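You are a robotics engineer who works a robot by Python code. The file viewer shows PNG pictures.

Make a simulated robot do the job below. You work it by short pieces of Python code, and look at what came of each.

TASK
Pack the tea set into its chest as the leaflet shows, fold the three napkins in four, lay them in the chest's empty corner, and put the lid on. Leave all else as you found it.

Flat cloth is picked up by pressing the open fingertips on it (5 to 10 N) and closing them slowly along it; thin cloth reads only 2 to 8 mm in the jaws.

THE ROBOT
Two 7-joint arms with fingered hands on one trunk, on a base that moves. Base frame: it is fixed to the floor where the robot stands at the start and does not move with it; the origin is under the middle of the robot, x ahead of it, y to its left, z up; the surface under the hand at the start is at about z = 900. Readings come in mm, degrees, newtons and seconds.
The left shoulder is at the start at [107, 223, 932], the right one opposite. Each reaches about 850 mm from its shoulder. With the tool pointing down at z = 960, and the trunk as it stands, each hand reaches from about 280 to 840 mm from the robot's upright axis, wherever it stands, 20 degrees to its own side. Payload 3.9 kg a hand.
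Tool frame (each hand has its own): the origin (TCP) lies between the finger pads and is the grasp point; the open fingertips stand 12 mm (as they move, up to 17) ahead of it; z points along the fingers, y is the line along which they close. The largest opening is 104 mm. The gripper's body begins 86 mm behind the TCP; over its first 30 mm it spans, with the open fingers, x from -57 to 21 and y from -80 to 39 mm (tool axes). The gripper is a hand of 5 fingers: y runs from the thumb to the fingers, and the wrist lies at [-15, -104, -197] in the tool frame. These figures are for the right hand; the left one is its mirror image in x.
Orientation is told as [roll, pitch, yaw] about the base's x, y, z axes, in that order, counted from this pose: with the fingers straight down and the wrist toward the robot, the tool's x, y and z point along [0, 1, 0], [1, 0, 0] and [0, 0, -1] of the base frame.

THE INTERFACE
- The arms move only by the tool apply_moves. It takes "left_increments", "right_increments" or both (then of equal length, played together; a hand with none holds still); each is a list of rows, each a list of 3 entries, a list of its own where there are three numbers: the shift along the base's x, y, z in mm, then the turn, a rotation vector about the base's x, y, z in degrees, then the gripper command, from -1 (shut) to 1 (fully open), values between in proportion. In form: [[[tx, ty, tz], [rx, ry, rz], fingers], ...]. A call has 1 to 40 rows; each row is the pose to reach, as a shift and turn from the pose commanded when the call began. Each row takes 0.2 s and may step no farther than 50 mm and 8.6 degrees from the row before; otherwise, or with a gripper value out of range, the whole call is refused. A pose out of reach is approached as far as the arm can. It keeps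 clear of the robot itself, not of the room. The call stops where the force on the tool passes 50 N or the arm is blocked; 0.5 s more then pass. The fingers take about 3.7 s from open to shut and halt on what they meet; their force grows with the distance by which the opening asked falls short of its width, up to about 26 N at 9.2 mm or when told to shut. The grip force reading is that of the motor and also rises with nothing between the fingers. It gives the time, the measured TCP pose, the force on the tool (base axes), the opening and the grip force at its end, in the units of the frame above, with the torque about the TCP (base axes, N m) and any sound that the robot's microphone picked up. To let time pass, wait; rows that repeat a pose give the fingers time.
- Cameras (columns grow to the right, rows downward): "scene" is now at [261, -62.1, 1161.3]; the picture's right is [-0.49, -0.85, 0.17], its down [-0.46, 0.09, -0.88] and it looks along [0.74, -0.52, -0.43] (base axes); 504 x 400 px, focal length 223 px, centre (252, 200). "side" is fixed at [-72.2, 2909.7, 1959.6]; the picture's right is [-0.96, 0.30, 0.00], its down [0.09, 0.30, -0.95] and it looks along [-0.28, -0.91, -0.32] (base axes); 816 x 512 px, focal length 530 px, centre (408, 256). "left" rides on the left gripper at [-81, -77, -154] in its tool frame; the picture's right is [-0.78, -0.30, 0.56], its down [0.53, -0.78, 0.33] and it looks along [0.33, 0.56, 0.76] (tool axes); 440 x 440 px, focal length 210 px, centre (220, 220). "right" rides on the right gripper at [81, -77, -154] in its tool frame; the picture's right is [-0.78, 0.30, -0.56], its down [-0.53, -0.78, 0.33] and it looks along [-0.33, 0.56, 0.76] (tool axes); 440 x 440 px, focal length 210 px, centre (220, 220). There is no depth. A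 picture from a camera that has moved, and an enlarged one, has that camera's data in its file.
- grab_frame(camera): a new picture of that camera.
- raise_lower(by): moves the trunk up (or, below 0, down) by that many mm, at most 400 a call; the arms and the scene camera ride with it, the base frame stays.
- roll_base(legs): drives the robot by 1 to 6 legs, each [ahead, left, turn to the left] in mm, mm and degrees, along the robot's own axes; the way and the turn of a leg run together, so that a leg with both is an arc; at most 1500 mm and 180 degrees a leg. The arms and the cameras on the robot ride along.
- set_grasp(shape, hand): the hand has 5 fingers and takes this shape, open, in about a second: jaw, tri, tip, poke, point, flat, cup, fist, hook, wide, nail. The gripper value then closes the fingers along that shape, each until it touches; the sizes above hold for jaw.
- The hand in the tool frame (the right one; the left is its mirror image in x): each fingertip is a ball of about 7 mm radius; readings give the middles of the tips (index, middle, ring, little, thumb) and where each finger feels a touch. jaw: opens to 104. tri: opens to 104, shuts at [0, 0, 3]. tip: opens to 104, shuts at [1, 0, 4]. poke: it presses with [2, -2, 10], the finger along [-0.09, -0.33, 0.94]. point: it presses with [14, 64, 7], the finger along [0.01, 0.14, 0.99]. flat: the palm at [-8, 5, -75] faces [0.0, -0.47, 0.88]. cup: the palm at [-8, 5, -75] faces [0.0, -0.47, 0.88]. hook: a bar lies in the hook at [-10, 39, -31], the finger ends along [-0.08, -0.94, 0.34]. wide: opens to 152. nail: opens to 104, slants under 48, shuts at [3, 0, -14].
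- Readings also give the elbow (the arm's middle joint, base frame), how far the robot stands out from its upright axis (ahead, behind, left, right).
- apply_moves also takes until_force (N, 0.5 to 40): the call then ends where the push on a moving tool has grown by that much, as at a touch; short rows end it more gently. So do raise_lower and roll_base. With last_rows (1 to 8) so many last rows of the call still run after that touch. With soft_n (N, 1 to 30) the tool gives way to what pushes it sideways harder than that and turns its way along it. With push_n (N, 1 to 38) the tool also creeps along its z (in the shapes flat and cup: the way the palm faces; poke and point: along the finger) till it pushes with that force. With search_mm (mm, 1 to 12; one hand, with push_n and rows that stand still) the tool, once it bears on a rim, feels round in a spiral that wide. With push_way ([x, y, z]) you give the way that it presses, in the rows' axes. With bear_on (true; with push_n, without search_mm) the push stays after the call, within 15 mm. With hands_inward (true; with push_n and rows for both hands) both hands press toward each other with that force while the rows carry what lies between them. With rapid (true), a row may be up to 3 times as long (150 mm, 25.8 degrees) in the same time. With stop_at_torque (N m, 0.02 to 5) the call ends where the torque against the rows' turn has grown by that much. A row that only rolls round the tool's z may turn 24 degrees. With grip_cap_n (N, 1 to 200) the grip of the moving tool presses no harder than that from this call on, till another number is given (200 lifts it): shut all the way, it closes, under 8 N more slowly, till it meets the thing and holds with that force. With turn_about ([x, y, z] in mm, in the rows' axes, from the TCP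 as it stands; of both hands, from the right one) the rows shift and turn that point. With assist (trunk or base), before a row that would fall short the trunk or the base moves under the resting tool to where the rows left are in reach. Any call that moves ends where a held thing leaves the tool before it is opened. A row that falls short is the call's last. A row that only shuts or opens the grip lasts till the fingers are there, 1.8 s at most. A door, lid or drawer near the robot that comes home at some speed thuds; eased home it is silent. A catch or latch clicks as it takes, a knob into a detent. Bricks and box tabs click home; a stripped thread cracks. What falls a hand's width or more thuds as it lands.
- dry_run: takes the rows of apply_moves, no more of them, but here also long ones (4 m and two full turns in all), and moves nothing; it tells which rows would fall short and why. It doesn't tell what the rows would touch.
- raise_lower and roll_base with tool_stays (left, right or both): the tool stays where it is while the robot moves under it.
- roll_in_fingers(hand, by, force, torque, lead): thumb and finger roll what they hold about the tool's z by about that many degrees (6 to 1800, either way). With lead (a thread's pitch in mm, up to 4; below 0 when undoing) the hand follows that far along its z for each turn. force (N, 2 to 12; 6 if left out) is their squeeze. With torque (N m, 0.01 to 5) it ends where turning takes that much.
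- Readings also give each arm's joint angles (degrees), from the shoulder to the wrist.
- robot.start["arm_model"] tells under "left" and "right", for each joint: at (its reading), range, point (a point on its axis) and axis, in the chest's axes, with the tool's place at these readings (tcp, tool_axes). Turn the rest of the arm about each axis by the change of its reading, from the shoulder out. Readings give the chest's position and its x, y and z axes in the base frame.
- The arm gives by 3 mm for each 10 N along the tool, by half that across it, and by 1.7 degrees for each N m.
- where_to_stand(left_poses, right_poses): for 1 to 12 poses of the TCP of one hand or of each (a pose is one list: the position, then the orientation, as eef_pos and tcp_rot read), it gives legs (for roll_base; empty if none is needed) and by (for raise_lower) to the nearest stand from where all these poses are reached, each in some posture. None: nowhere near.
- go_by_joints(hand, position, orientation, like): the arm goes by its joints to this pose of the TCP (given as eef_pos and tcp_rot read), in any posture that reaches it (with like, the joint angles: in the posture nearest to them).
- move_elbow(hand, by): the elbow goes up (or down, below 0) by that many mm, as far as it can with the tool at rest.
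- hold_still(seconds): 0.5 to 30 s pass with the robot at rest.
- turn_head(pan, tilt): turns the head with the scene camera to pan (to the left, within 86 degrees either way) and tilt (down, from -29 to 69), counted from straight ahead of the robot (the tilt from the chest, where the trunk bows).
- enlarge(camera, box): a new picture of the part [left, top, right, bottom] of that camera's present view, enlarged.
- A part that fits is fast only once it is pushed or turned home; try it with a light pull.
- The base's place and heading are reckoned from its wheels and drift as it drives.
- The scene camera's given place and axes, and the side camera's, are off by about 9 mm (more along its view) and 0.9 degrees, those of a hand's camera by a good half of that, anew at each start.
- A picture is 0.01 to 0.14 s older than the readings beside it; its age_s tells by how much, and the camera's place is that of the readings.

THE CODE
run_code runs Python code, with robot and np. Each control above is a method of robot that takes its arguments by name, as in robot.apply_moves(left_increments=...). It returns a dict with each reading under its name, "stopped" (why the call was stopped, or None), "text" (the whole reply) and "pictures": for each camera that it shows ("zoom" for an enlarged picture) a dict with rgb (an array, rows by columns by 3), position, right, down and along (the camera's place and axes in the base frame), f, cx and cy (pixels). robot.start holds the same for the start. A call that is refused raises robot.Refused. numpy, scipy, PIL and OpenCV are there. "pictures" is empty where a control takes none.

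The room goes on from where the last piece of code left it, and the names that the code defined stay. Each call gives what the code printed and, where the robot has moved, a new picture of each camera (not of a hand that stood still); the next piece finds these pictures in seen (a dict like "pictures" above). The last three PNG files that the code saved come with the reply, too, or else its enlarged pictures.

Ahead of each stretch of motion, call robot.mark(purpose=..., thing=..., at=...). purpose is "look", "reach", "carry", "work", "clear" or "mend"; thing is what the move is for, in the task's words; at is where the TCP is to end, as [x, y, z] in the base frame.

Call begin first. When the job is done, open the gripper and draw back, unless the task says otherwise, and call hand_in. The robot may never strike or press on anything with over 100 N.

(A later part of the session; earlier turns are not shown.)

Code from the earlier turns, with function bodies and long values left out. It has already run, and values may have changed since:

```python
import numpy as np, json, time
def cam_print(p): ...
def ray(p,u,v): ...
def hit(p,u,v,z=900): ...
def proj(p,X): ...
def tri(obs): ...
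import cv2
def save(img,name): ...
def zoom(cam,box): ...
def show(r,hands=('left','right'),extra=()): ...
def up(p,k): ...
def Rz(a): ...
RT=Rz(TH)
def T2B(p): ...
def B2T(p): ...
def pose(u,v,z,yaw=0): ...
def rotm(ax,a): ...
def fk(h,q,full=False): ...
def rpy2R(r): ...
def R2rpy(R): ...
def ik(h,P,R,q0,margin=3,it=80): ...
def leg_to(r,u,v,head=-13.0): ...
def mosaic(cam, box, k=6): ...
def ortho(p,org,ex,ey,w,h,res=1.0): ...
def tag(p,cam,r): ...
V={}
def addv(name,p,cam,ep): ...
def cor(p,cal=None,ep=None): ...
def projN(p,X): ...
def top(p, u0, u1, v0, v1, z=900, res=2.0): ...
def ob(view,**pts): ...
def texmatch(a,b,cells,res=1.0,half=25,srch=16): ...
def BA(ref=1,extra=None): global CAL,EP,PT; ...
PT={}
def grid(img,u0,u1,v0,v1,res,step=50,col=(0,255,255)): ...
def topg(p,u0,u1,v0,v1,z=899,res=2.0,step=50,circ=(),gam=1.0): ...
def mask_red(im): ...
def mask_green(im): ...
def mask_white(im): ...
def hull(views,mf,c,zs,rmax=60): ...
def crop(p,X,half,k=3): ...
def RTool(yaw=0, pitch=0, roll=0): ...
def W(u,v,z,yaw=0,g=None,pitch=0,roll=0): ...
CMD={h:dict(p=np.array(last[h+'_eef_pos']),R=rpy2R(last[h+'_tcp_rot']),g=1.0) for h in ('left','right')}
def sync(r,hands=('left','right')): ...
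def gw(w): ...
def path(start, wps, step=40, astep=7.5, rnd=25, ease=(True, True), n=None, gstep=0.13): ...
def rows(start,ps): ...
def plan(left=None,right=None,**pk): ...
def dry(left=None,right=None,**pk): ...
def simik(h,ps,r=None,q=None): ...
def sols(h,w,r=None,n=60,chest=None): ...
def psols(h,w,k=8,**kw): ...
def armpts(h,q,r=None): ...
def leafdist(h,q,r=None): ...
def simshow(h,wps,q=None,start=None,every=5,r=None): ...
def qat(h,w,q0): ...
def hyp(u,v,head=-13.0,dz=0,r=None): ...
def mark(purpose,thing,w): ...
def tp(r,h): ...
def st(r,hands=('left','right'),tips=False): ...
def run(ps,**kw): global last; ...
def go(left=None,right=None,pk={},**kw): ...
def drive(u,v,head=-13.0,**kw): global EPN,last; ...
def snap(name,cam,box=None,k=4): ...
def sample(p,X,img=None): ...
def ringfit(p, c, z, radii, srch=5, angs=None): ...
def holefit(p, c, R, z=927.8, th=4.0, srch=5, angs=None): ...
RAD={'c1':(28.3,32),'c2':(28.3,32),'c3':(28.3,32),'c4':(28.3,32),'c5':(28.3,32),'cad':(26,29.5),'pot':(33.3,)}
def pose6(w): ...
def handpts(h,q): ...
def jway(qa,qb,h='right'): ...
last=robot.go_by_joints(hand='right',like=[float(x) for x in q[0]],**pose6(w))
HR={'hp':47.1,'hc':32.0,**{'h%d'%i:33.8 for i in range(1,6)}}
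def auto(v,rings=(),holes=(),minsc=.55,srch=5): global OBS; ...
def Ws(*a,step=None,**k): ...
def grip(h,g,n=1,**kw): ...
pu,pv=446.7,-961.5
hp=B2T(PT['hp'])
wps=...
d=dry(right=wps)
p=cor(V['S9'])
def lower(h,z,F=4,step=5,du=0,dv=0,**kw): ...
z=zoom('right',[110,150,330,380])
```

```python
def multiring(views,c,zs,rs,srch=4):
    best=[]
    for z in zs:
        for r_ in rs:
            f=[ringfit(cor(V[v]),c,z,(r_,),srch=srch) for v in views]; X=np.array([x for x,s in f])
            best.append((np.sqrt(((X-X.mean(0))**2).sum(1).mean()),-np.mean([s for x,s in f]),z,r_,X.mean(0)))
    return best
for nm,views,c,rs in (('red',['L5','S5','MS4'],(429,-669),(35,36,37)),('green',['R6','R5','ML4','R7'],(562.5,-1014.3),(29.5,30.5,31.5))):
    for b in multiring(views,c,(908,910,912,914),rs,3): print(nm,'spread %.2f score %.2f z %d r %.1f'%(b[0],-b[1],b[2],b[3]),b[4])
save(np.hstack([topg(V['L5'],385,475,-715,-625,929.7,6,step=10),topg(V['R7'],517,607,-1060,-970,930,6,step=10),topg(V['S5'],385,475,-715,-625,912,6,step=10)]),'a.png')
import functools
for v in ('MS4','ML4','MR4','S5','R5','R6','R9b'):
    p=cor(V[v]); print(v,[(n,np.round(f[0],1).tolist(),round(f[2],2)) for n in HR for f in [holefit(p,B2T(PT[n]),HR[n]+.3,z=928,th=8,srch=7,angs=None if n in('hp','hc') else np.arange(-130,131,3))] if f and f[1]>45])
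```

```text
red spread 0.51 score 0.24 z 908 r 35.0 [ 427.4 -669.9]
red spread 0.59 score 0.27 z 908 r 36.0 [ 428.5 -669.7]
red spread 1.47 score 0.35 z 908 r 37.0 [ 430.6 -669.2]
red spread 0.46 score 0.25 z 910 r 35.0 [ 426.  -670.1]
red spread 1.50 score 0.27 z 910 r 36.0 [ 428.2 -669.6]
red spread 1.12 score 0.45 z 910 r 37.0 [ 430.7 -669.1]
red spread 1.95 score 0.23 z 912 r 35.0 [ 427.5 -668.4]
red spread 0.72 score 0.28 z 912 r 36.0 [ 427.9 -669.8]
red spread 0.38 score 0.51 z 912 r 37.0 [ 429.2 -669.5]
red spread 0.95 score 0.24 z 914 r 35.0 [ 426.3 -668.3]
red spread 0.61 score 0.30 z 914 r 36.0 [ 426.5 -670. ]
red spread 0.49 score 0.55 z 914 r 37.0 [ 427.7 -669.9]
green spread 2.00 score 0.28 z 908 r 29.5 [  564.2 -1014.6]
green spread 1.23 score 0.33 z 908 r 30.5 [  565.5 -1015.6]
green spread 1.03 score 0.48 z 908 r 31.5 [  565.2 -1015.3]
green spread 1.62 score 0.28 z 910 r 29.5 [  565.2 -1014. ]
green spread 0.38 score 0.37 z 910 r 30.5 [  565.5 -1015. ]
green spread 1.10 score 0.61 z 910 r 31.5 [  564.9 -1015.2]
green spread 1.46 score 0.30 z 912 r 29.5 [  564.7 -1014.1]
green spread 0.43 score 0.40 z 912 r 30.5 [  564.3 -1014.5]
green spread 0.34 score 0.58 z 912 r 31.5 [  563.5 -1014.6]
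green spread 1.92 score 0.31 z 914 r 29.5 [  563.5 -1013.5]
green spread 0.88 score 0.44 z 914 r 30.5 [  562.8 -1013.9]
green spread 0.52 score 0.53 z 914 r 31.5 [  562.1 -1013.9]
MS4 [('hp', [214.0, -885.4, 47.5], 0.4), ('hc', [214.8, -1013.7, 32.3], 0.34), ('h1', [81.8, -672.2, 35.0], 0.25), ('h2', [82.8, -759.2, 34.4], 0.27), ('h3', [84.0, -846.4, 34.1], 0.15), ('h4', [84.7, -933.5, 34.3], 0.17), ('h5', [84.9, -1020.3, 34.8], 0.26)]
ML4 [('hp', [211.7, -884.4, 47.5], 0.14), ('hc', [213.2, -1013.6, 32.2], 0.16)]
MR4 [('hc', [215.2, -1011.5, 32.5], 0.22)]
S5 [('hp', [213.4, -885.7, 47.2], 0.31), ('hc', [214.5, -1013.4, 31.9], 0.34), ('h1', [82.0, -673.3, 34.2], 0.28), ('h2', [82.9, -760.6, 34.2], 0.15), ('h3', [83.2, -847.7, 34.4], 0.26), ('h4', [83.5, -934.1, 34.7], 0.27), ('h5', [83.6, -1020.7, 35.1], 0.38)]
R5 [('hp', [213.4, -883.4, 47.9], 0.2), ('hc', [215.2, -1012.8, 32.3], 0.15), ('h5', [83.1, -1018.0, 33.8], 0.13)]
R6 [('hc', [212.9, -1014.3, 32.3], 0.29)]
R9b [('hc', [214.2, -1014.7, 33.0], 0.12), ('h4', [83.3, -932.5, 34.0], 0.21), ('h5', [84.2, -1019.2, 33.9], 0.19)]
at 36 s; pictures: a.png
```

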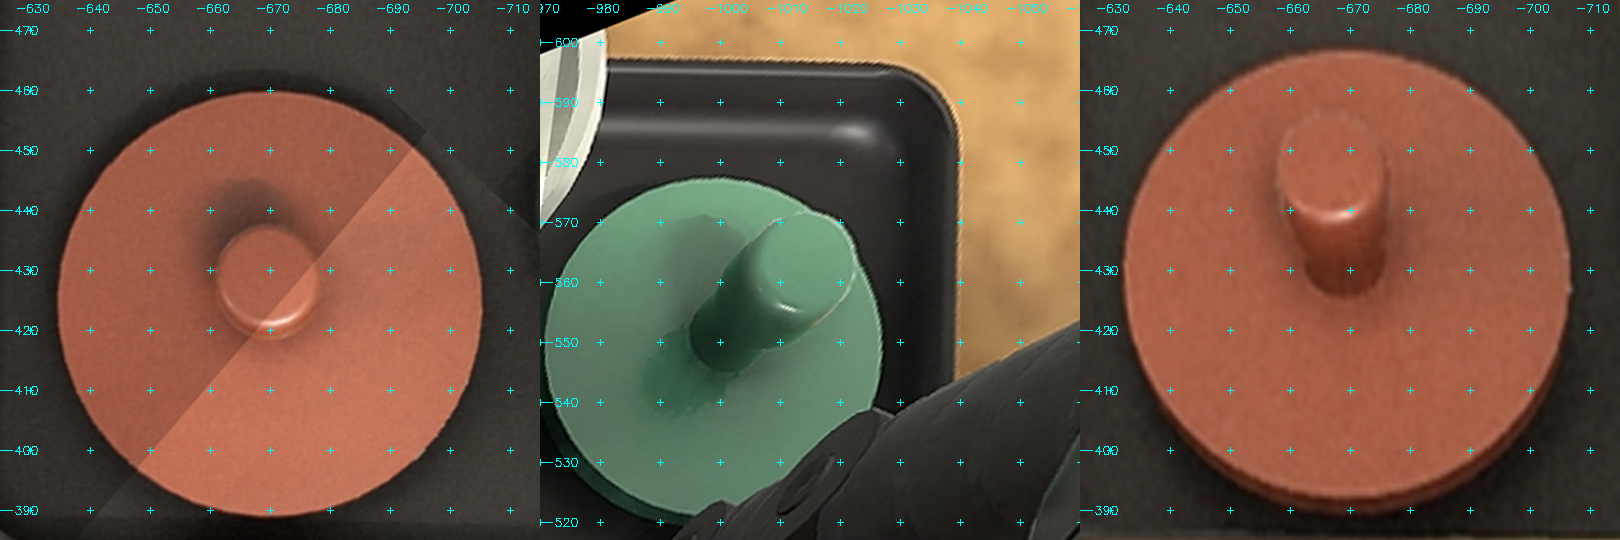

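```python
HC=dict(hp=(212.6,-885.0),hc=(214.0,-1013.5),h1=(81,-674),h2=(81.8,-760.3),h3=(82.5,-846.6),h4=(83.2,-932.8),h5=(83.8,-1019))
def here(h,z=None,g=None,step=None,du=0,dv=0,dz=0):
    w=dict(CMD[h]); t=B2T(w['p']); w['p']=T2B([t[0]+du,t[1]+dv,(t[2] if z is None else z)+dz]); w['g']=g
    if step: w['step']=step
    return w
mark('clear','teapot',T2B([300,-920,1080]))
grip('right',gw(100)); st(last,['right'])
wr=[here('right',1020,step=30),W(225,-892,1065,140),W(310,-915,1080,60,g=gw(80))]
wl=[W(429,-669.4,990,-10,g=gw(40)),Ws(429,-669.4,928.5,-10,step=15)]
go(left=wl,right=wr); st(last,tips=True)
snap('L10','left',[150,180,330,360],5); snap('S10','scene',[200,130,400,290],5); save(V['L10']['rgb'],'a.png'); save(V['S10']['rgb'],'b.png')
```

```text
t 37.9 stopped None
  right T [ 212.4 -885.4  943.2] [  0.3   0.  151.5] F [-0.2 -0.  -0.1] Tq [0.0, -0.04, -0.01] w 97.3 g 0.0 elb [  139. -1167.  1191.] J [ 89.  42. -98. 100. 124. -84. -97.]
   left_mean force : [-0.12, 0.01, 0.04]
   right_mean force : [-0.07, -0.17, -0.43]
   right joints allow a turn about the tool's z of : [220.0, -110.0]
t 42.3 stopped None
  left T [ 429.  -667.5  929. ] [  0.    0.1 -10.1] F [-0.   0.1  0.1] Tq [-0.01, 0.01, 0.0] w 40.3 g 0.1 elb [ 180. -376. 1192.] J [  90.   29. -102.   92. -126.   59. -113.]
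    tips [[-9.0, 27.4, 4.2], [8.9, 27.2, 4.8], [25.1, -6.3, -54.9], [35.8, -8.1, -61.9], [1.0, -28.6, 3.4]]
  right T [ 310.3 -915.6 1079.7] [ 0.  -0.1 60. ] F [ 0.  -0.1  0.1] Tq [0.01, 0.0, 0.0] w 81.8 g 0.1 elb [   58. -1231.  1267.] J [ 112.   58. -103.  109.  110.  -55.  -12.]
    tips [[9.6, 47.4, 4.0], [-9.0, 46.4, 4.0], [-25.4, -7.6, -55.6], [-37.4, -8.5, -61.6], [0.7, -46.8, 4.3]]
   left joints allow a turn about the tool's z of : [30.0, -120.0]
   right joints allow a turn about the tool's z of : [190.0, -160.0]
at 42 s; pictures: scene, right, left, side, a.png, b.png
```

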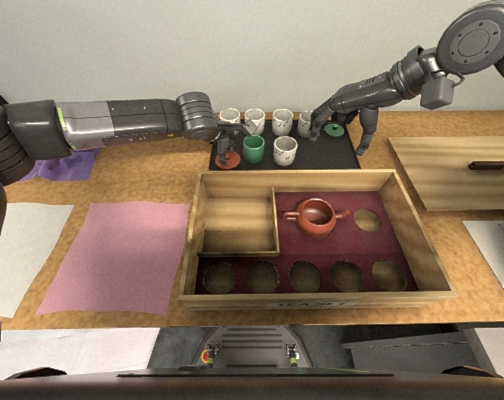

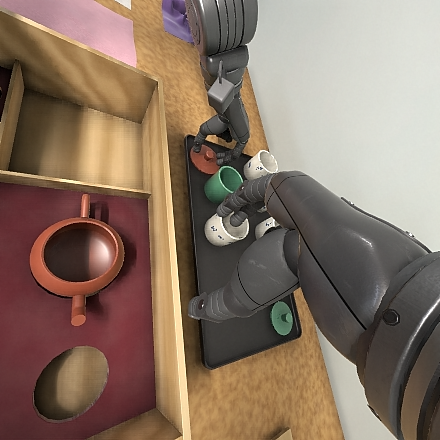

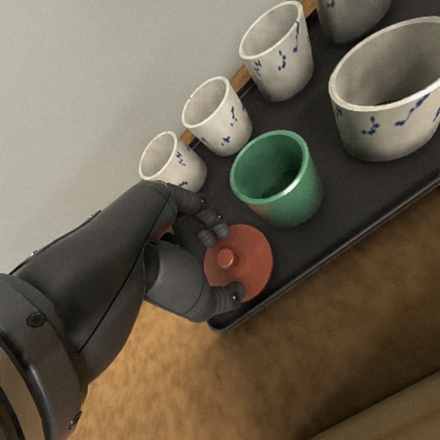

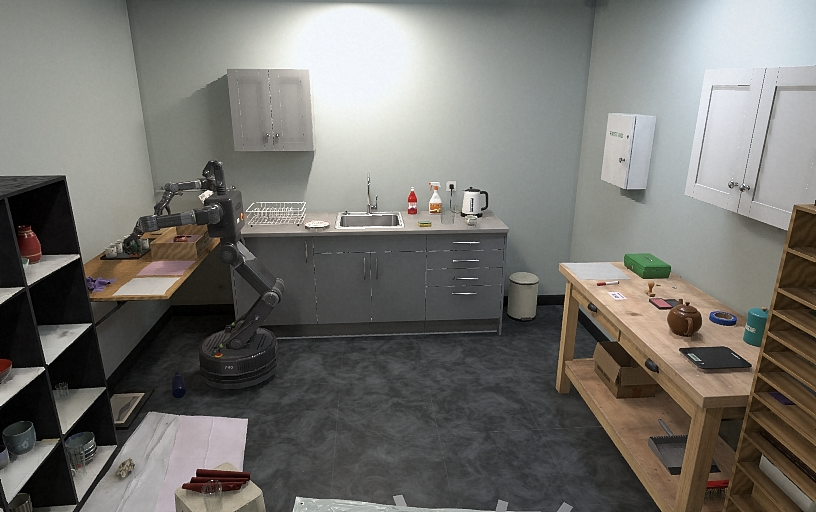

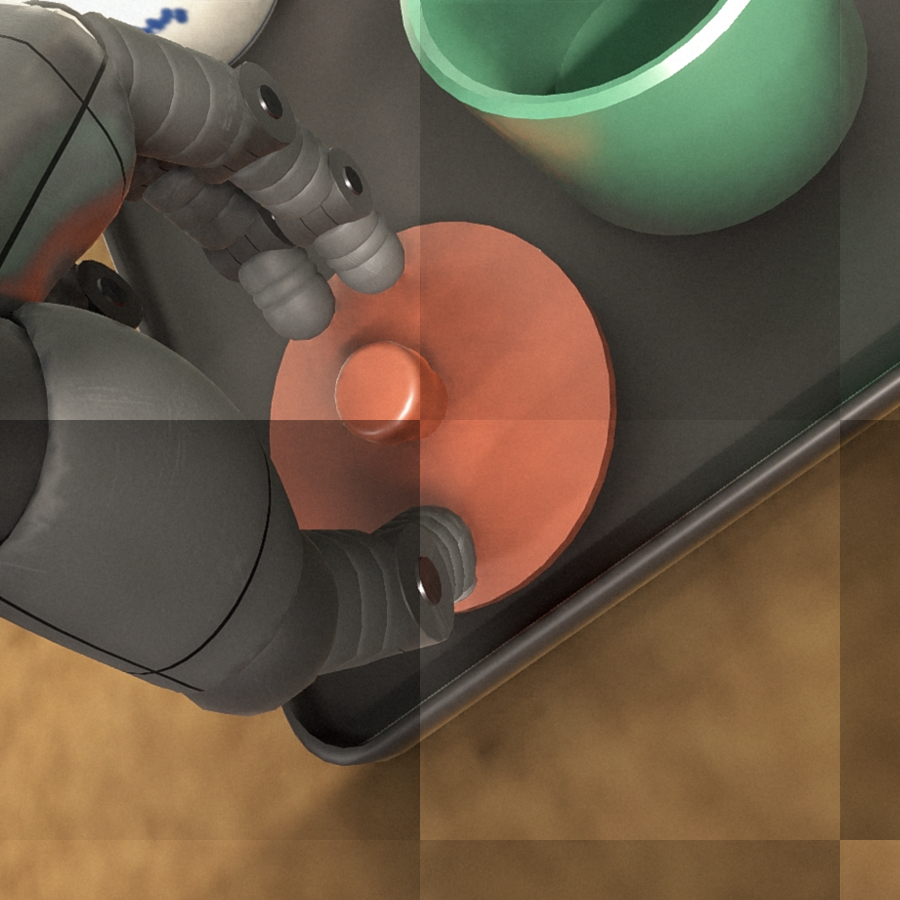

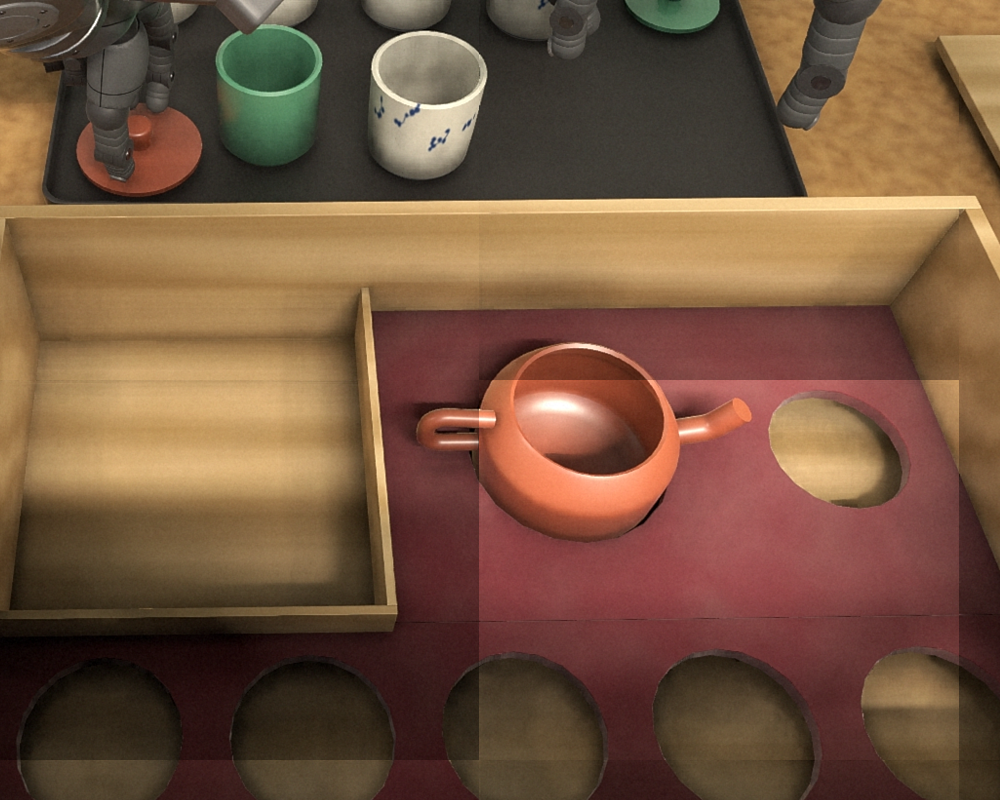

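```python
sync(last)
snap('R10','right',[0,170,200,440],4)
for v in ('S10','R10'): print(v,ringfit(cor(V[v]),(212.5,-885),967.2,(33.3,)))
mark('reach','teapot lid',T2B([429,-669.4,928.5]))
w=W(429,-669.4,928.3,-10,g=gw(34))
run({'left':[w,dict(w,g=gw(4))]},grip_cap_n=10); st(last,['left'],True)
snap('L11','left',[150,180,330,360],5); save(V['L11']['rgb'],'a.png')
```

```text
S10 (array([ 211.6, -884.6]), 0.43616716927857385)
R10 (array([ 212.5, -886.4]), 0.4541299483281421)
t 44.6 stopped None
  left T [ 429.1 -669.5  928. ] [  0.    0.1 -10.1] F [-0.1  0.2  0.6] Tq [-0.05, -0.02, 0.0] w 10.8 g 7.0 elb [ 182. -378. 1191.] J [  90.   29. -102.   92. -127.   59. -112.]
    tips [[-8.3, 11.6, 3.1], [9.1, 12.3, 3.6], [24.9, -6.7, -60.5], [36.2, -7.7, -66.2], [1.2, -12.9, 3.6]]
   left_touch : [[-5.7, 8.8, 5.3], [4.8, 7.6, 4.1], None, None, [1.0, -8.9, 3.7]]
   left joints allow a turn about the tool's z of : [30.0, -120.0]
at 45 s; pictures: scene, left, side, a.png
```

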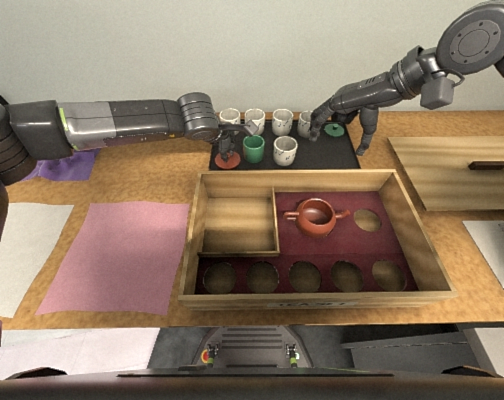

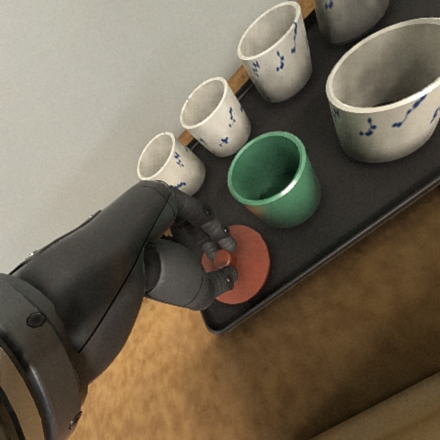

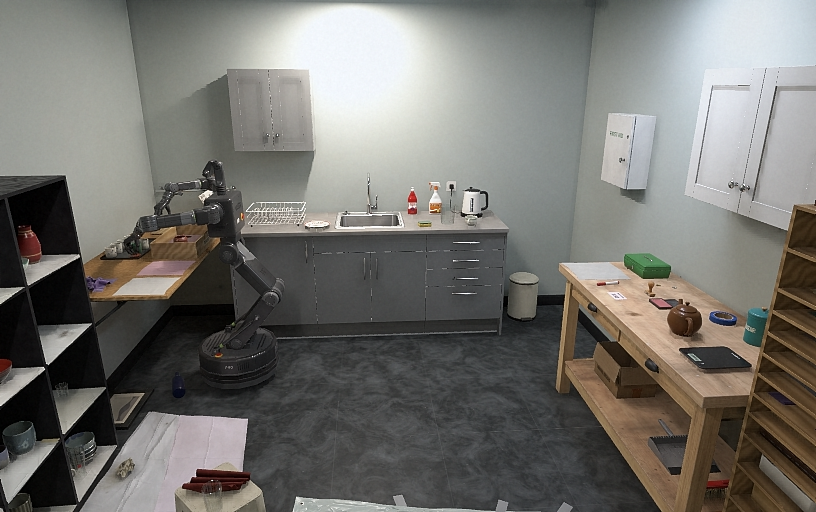

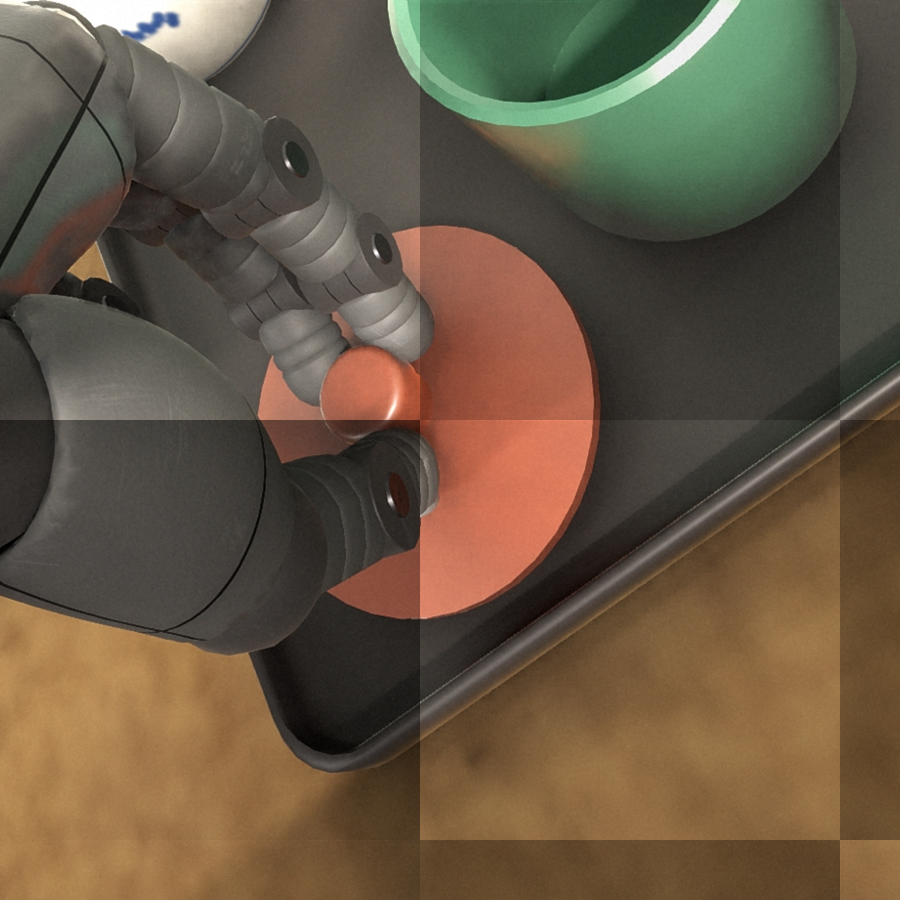

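```python
def plan2(left=None,right=None,dl=0,dr=0,**pk):
    # each hand at its own pace, with delays in rows
    ps={h:[dict(CMD[h])]*d+path(CMD[h],w,**pk) for h,w,d in (('left',left,dl),('right',right,dr)) if w}; N=max(len(p) for p in ps.values())
    return {h:p+[p[-1]]*(N-len(p)) for h,p in ps.items()}
def armgap(ps,r=None):
    o={h:simik(h,ps[h],r=r) if h in ps else None for h in ('left','right')}; N=len(next(iter(ps.values()))); best=1e9
    for i in range(N):
        X={}
        for h in o:
            q=o[h][i][0] if o[h] else np.array(last[h+'_joint angles']); s,e,w,t,c=armpts(h,q,r)
            P_=np.vstack([np.linspace(s,e,6),np.linspace(e,w,7),np.linspace(w,t,6),np.linspace(w,c,3),handpts(h,q)]); R_=np.r_[[55]*6,np.linspace(55,45,7),np.linspace(45,15,6),[22]*3,[12,12,14,25,15,22,35]]
            X[h]=(P_,R_)
        d=(np.linalg.norm(X['left'][0][:,None]-X['right'][0][None],axis=2)-X['left'][1][:,None]-X['right'][1][None]).min(); best=min(best,d)
    print('arm gap %.0f'%best,{h:'err %.1f leaf %.0f'%(max(x[1] for x in o[h]),min(leafdist(h,x[0],r) for x in o[h])) for h in o if o[h]}); return best
sync(last)
cu,cv=445.6,-746.6
ps=plan2(left=[here('left',985,step=25),W(350,-530,1060,-10)],right=[W(cu,cv,1020,25),Ws(cu,cv,954,25,step=18)],dr=3)
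if armgap(ps)>25:
    mark('reach','green caddy',T2B([cu,cv,954])); run(ps); st(last,tips=True)
    snap('R12','right',[130,170,310,350],5); snap('L12','left',[150,180,330,360],5); save(np.hstack([V['L12']['rgb'],V['R12']['rgb']]),'a.png')
```

```text
arm gap 90 {'left': 'err 0.3 leaf 549', 'right': 'err 0.4 leaf 149'}
t 48.8 stopped None
  left T [ 349.8 -530.7 1060.4] [ -0.1   0.1 -10.1] F [-0.1 -0.  -0.5] Tq [0.0, -0.01, 0.0] w 10.1 g 9.6 elb [  73. -251. 1245.] J [ 104.   58.  -95.  116. -110.   68. -126.]
    tips [[-10.0, 11.4, 4.3], [8.7, 10.3, 2.8], [24.6, -4.3, -66.1], [37.7, -4.8, -70.2], [0.2, -12.9, 3.2]]
  right T [ 445.2 -745.8  953.9] [-0.3  0.5 25.1] F [-0.2  0.1 -0.1] Tq [-0.01, -0.03, 0.0] w 82.0 g 0.0 elb [  196. -1041.  1253.] J [ 102.   17. -116.   82.   74.  -43.   52.]
    tips [[9.6, 47.4, 4.0], [-9.0, 46.4, 4.0], [-25.4, -7.6, -55.6], [-37.4, -8.5, -61.6], [0.3, -47.9, 3.0]]
   left_touch : [[-7.5, 6.4, 4.1], [5.4, 7.3, 3.2], None, None, [-0.3, -8.4, 3.1]]
   left joints allow a turn about the tool's z of : [30.0, -320.0]
   right joints allow a turn about the tool's z of : [110.0, -80.0]
at 49 s; pictures: scene, right, left, side, a.png
```

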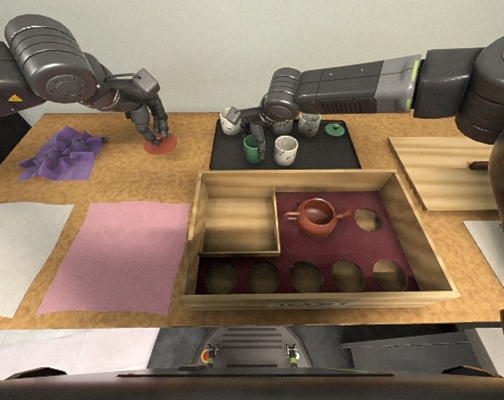

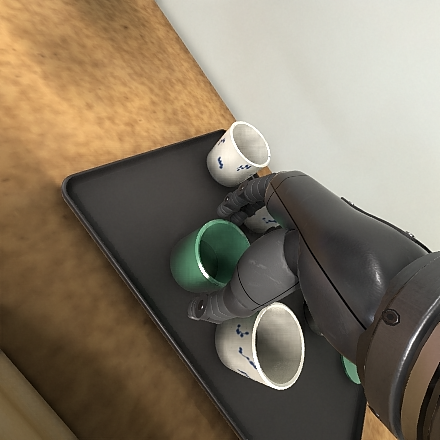

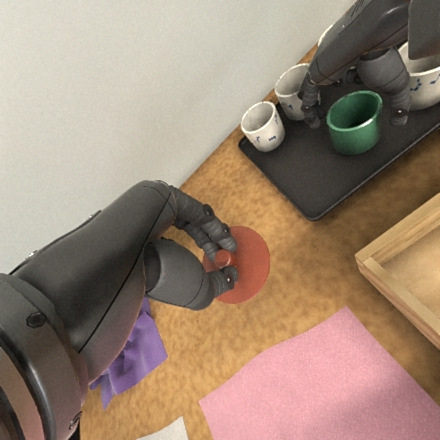

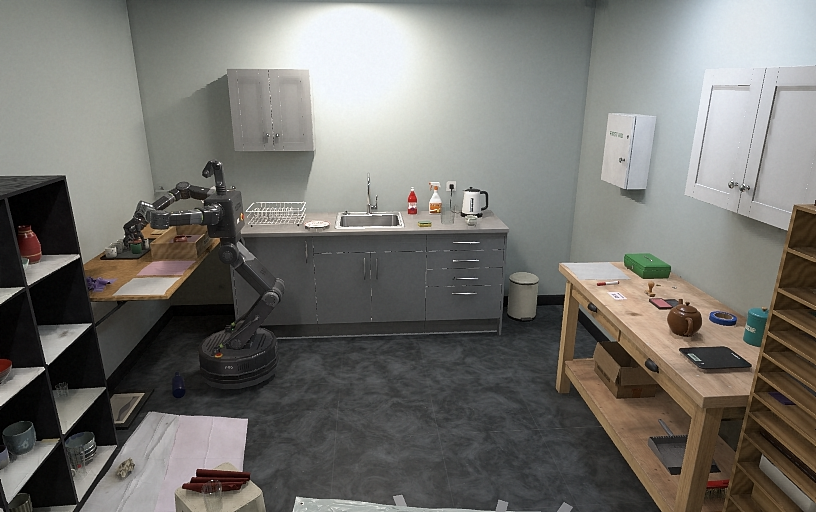

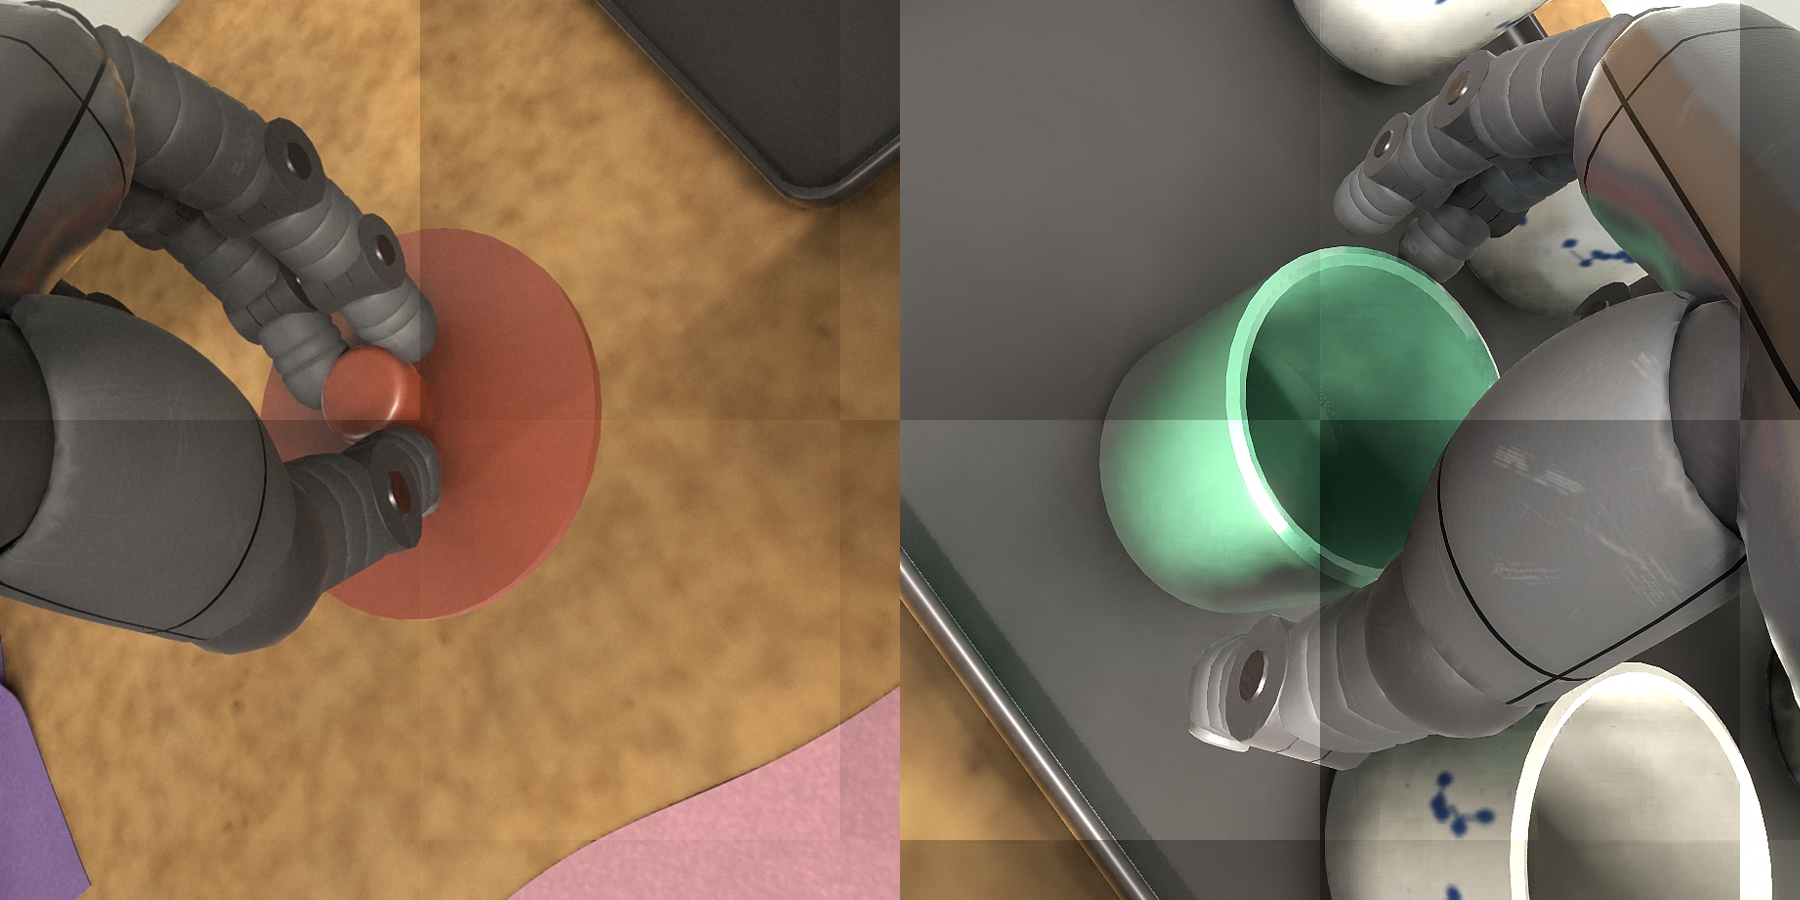

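```python
def toolT(h,r=None):
    r=r or last; return np.array(r[h+'_eef_pos']),rpy2R(r[h+'_tcp_rot'])
HELD={}
def note_held(h,c):
    # c: table-frame point of the upright thing; keep it and the upright axes in the tool frame
    p,R=toolT(h); yaw=R2rpy(RT.T@R)[2]; HELD[h]=(R.T@(T2B(c)-p),RTool(yaw).T@R); print('held at',np.round(HELD[h][0],1))
def Wh(h,u,v,z,yaw,step=None,g=None):
    off,dR=HELD[h]; R=RTool(yaw)@dR; w=dict(p=T2B([u,v,z])-R@off,R=R,g=g)
    if step: w['step']=step
    return w
def heldpos(h):
    p,R=toolT(h); return B2T(p+R@HELD[h][0])
print('before',ringfit(cor(V['R12']),(cu,cv),964.1,RAD['cad']))
mark('reach','green caddy',CMD['right'])
grip('right',gw(44),grip_cap_n=12); st(last,['right'],True)
snap('R13','right',[130,170,310,350],5); c,sc=ringfit(cor(V['R13']),(cu,cv),964.1,RAD['cad']); print('after',c,sc)
note_held('right',[*c,964.1])
if last['right_grip_force']>6 and np.linalg.norm(c-[cu,cv])<3:
    sync(last,['right'])
    wps=[here('right',1040,step=30),Wh('right',400,-800,1095,30),Wh('right',240,-990,1095,45),Wh('right',*HC['hc'],1060,45),Wh('right',*HC['hc'],1000,45,step=25)]
    ps=plan(right=wps); armgap(ps); mark('carry','green caddy',wps[-1]); run(ps); st(last,['right'],True)
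    snap('R14','right',[130,170,310,350],5); snap('S14','scene',[300,150,440,290],6); save(np.hstack([V['R13']['rgb'],V['R14']['rgb']]),'a.png'); save(V['S14']['rgb'],'b.png')
    hpz=heldpos('right'); print(hpz,ringfit(cor(V['R14']),hpz,hpz[2],RAD['cad']))
```

```text
before (array([ 445.2, -746.3]), 0.6386791052112593)
t 50.3 stopped None
  right T [ 445.1 -745.8  953.7] [-0.3  0.5 25.1] F [-0.3 -0.2 -0.1] Tq [0.01, -0.04, 0.0] w 50.1 g 12.0 elb [  196. -1041.  1253.] J [ 102.   17. -116.   82.   74.  -43.   53.]
    tips [[8.6, 29.6, 4.1], [-9.7, 31.4, 4.0], [-25.0, -6.6, -61.5], [-35.5, -7.7, -66.5], [-0.2, -36.2, 2.7]]
   left_mean force : [-0.12, 0.07, -0.53]
   left_touch : [[-5.8, 7.0, 5.3], [5.7, 7.4, 3.7], None, None, [1.0, -7.3, 3.3]]
   right_mean force : [-0.12, 0.03, -0.06]
   right_touch : [[7.7, 26.2, 4.2], [-8.2, 26.4, 4.1], None, None, [-0.6, -31.0, 2.9]]
   right joints allow a turn about the tool's z of : [110.0, -80.0]
after [ 443.6 -747.5] 0.6102422070229352
held at [ -1.   -2.1 -10.4]
arm gap 92 {'right': 'err 0.4 leaf 149'}
t 54.7 stopped None
  right T [  215.8 -1012.1   990. ] [ 0.   0.3 44.9] F [-0.2 -0.  -1.2] Tq [0.01, -0.04, 0.0] w 49.8 g 11.6 elb [  -80. -1288.  1207.] J [ 110.   86. -113.  130.   90.  -50.   -2.]
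    tips [[8.6, 29.6, 4.1], [-9.7, 31.4, 4.0], [-25.0, -3.4, -65.6], [-37.2, -6.0, -70.3], [0.9, -36.2, 2.7]]
   left_touch : [[-6.2, 7.0, 5.4], [5.7, 6.8, 4.3], None, None, [-0.3, -7.4, 4.1]]
   right_touch : [[6.8, 25.6, 4.3], [-6.8, 26.3, 4.0], None, None, [0.4, -31.2, 2.5]]
   right joints allow a turn about the tool's z of : [50.0, -190.0]
[  215.  -1014.3  1000.4] (array([  215. , -1014.4]), 0.5900603767917116)
at 55 s; pictures: scene, right, side, a.png, b.png
```

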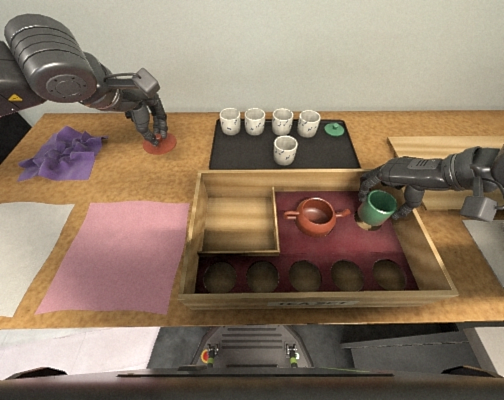

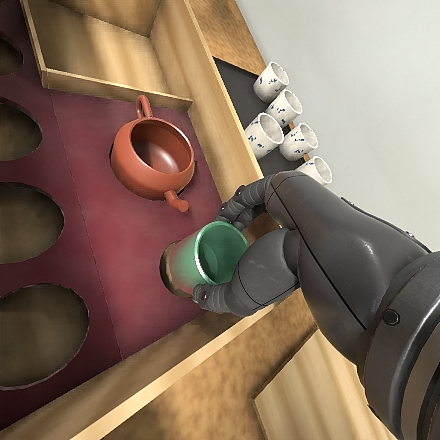

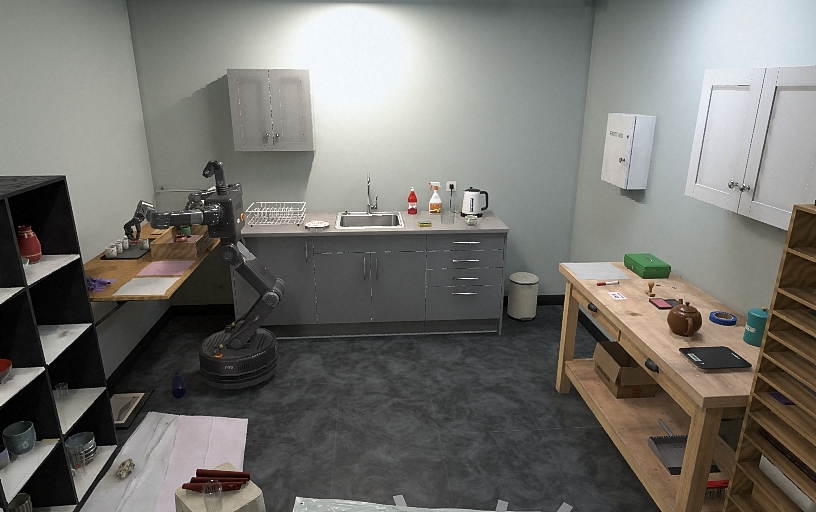

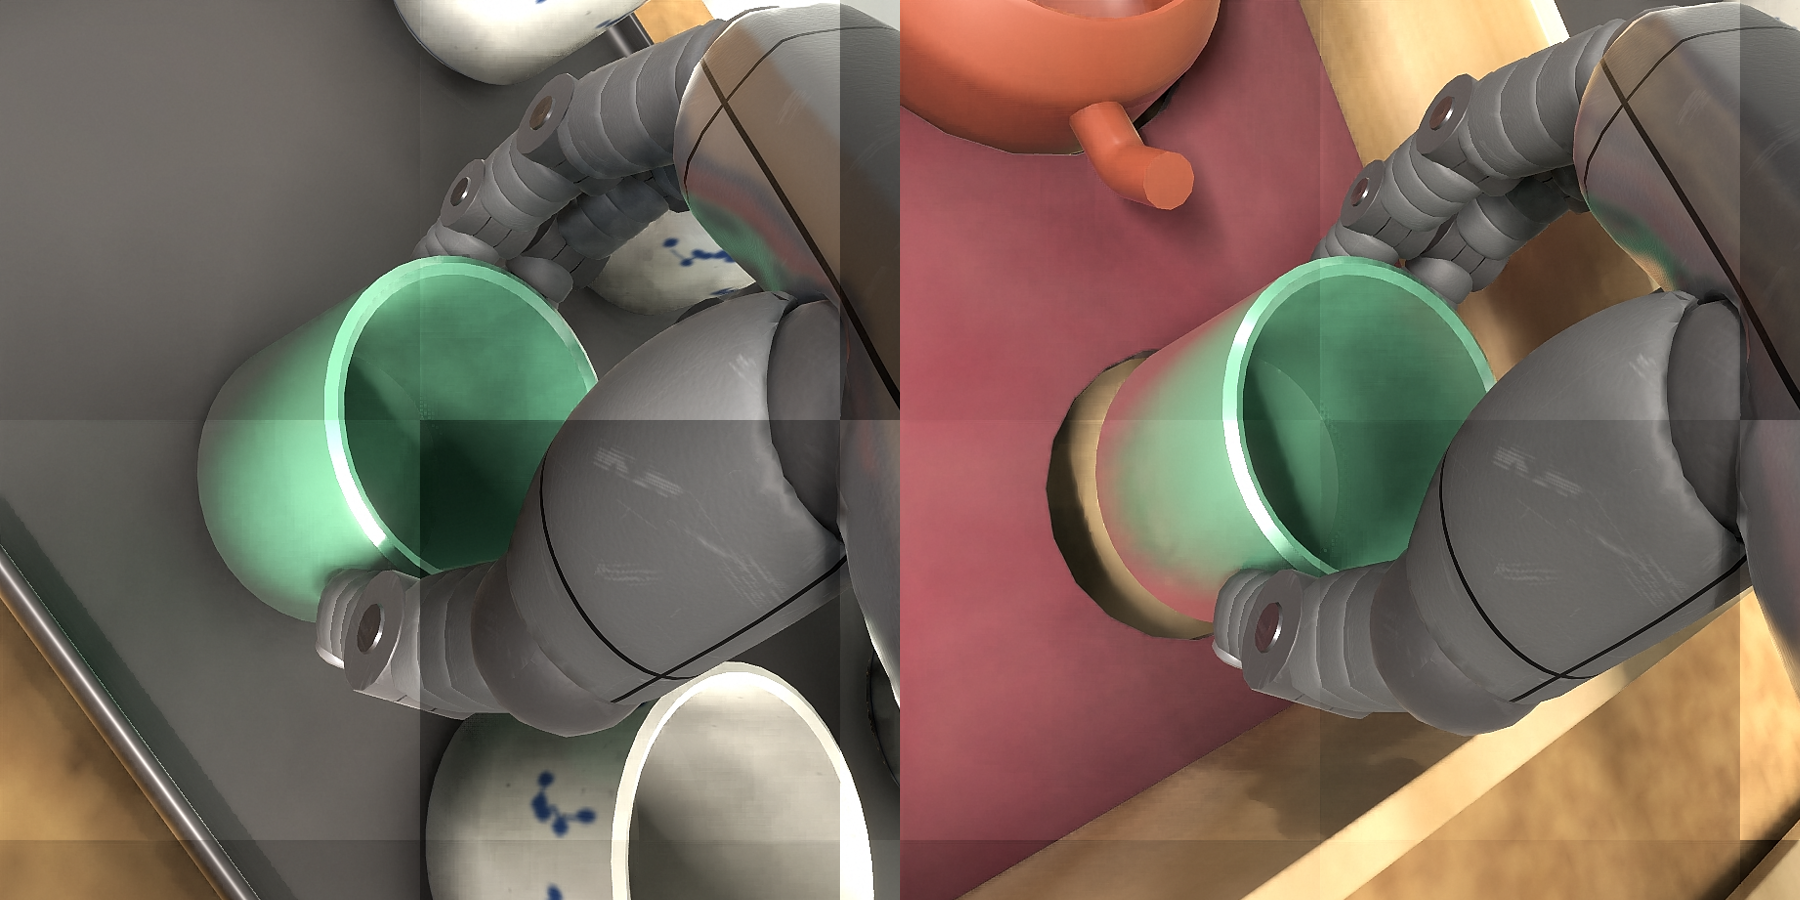

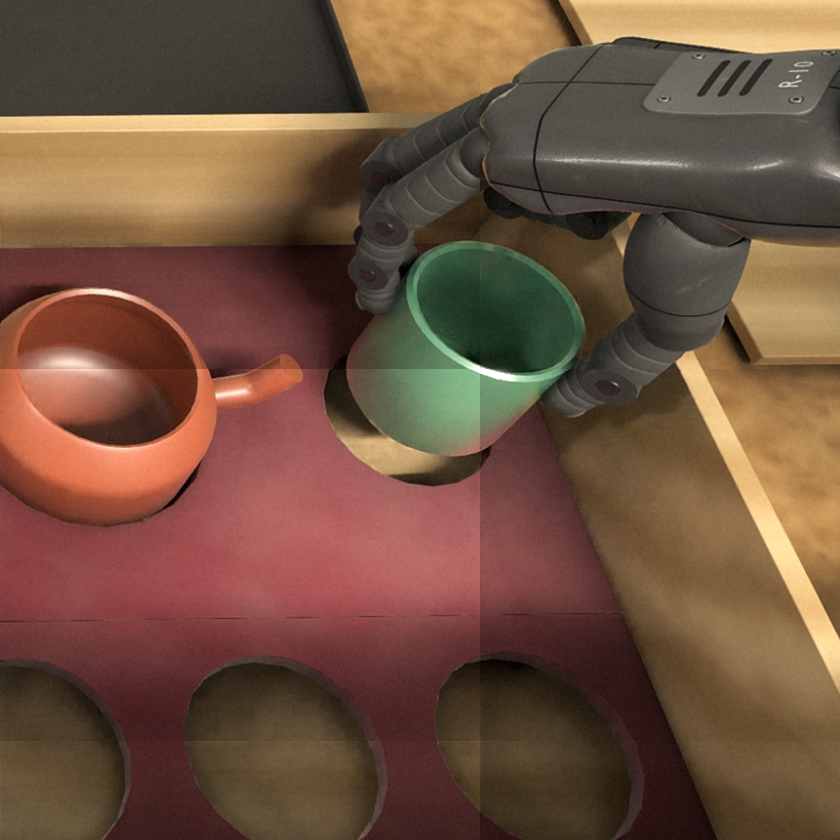

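```python
def arcfit(p,c,R,z,angs,srch=4): return ringfit(p,c,z,(R,),srch=srch,angs=angs)
print('hole near arc',arcfit(cor(V['R14']),HC['hc'],32.2,928,np.arange(120,240,3)), 'scene',arcfit(cor(V['S14']),HC['hc'],32.2,928,np.arange(80,210,3)),'rim scene',ringfit(cor(V['S14']),hpz,hpz[2],RAD['cad']))
sync(last,['right'])
def lower2(h,du,dv,z1,z2,F=3,**kw):
    wps=[here(h,z1,du=du,dv=dv,step=5),here(h,z2,du=du,dv=dv,step=5)]
    r=run(plan(**{h:wps},rnd=0),until_force=F,**kw); st(r,[h]); return r
mark('carry','green caddy',here('right',956)['p'])
lower2('right',-0.8,0.7,984,951); print(heldpos('right'))
z=zoom('right',[130,170,310,350]); save(cv2.resize(z['rgb'],None,fx=2,fy=2),'a.png')
```

```text
hole near arc (array([  214.7, -1013.9]), 0.5550117342291948) scene (array([  214.2, -1014. ]), 0.4429507011512857) rim scene (array([  214.1, -1013.4]), 0.8061489194491878)
!! ended off the aim stopped in row 8 (right hand): the force on the tool changed by as much as was asked; the commanded pose now lies on the row's line, as far along as the tool got {'right': array([0.2, 0.7, 4.6])}
t 57.0 stopped stopped in row 8 (right hand): the force on the tool changed by as much as was asked; the commanded pose now lies on the row's line, as far along as the tool got
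  right T [  215.2 -1010.7   955.6] [ 0.   0.3 44.9] F [-0.1  0.3  0.1] Tq [-0.03, -0.06, -0.02] w 49.5 g 11.7 elb [  -75. -1288.  1204.] J [ 105.   86. -115.  130.   84.  -44.   -1.]
   left_touch : [[-6.2, 7.0, 4.9], [6.2, 6.7, 4.1], None, None, [1.1, -7.7, 4.2]]
   right_touch : [[7.5, 25.2, 3.7], [-7.7, 26.1, 3.8], None, None, [-2.7, -31.1, 2.7]]
   right joints allow a turn about the tool's z of : [140.0, -190.0]
   stopped in row 8 (right hand) : the force on the tool changed by as much as was asked; the commanded pose now lies on the row's line, as far along as the tool got
[  214.4 -1012.9   966. ]
at 57 s; pictures: scene, right, side, a.png
```

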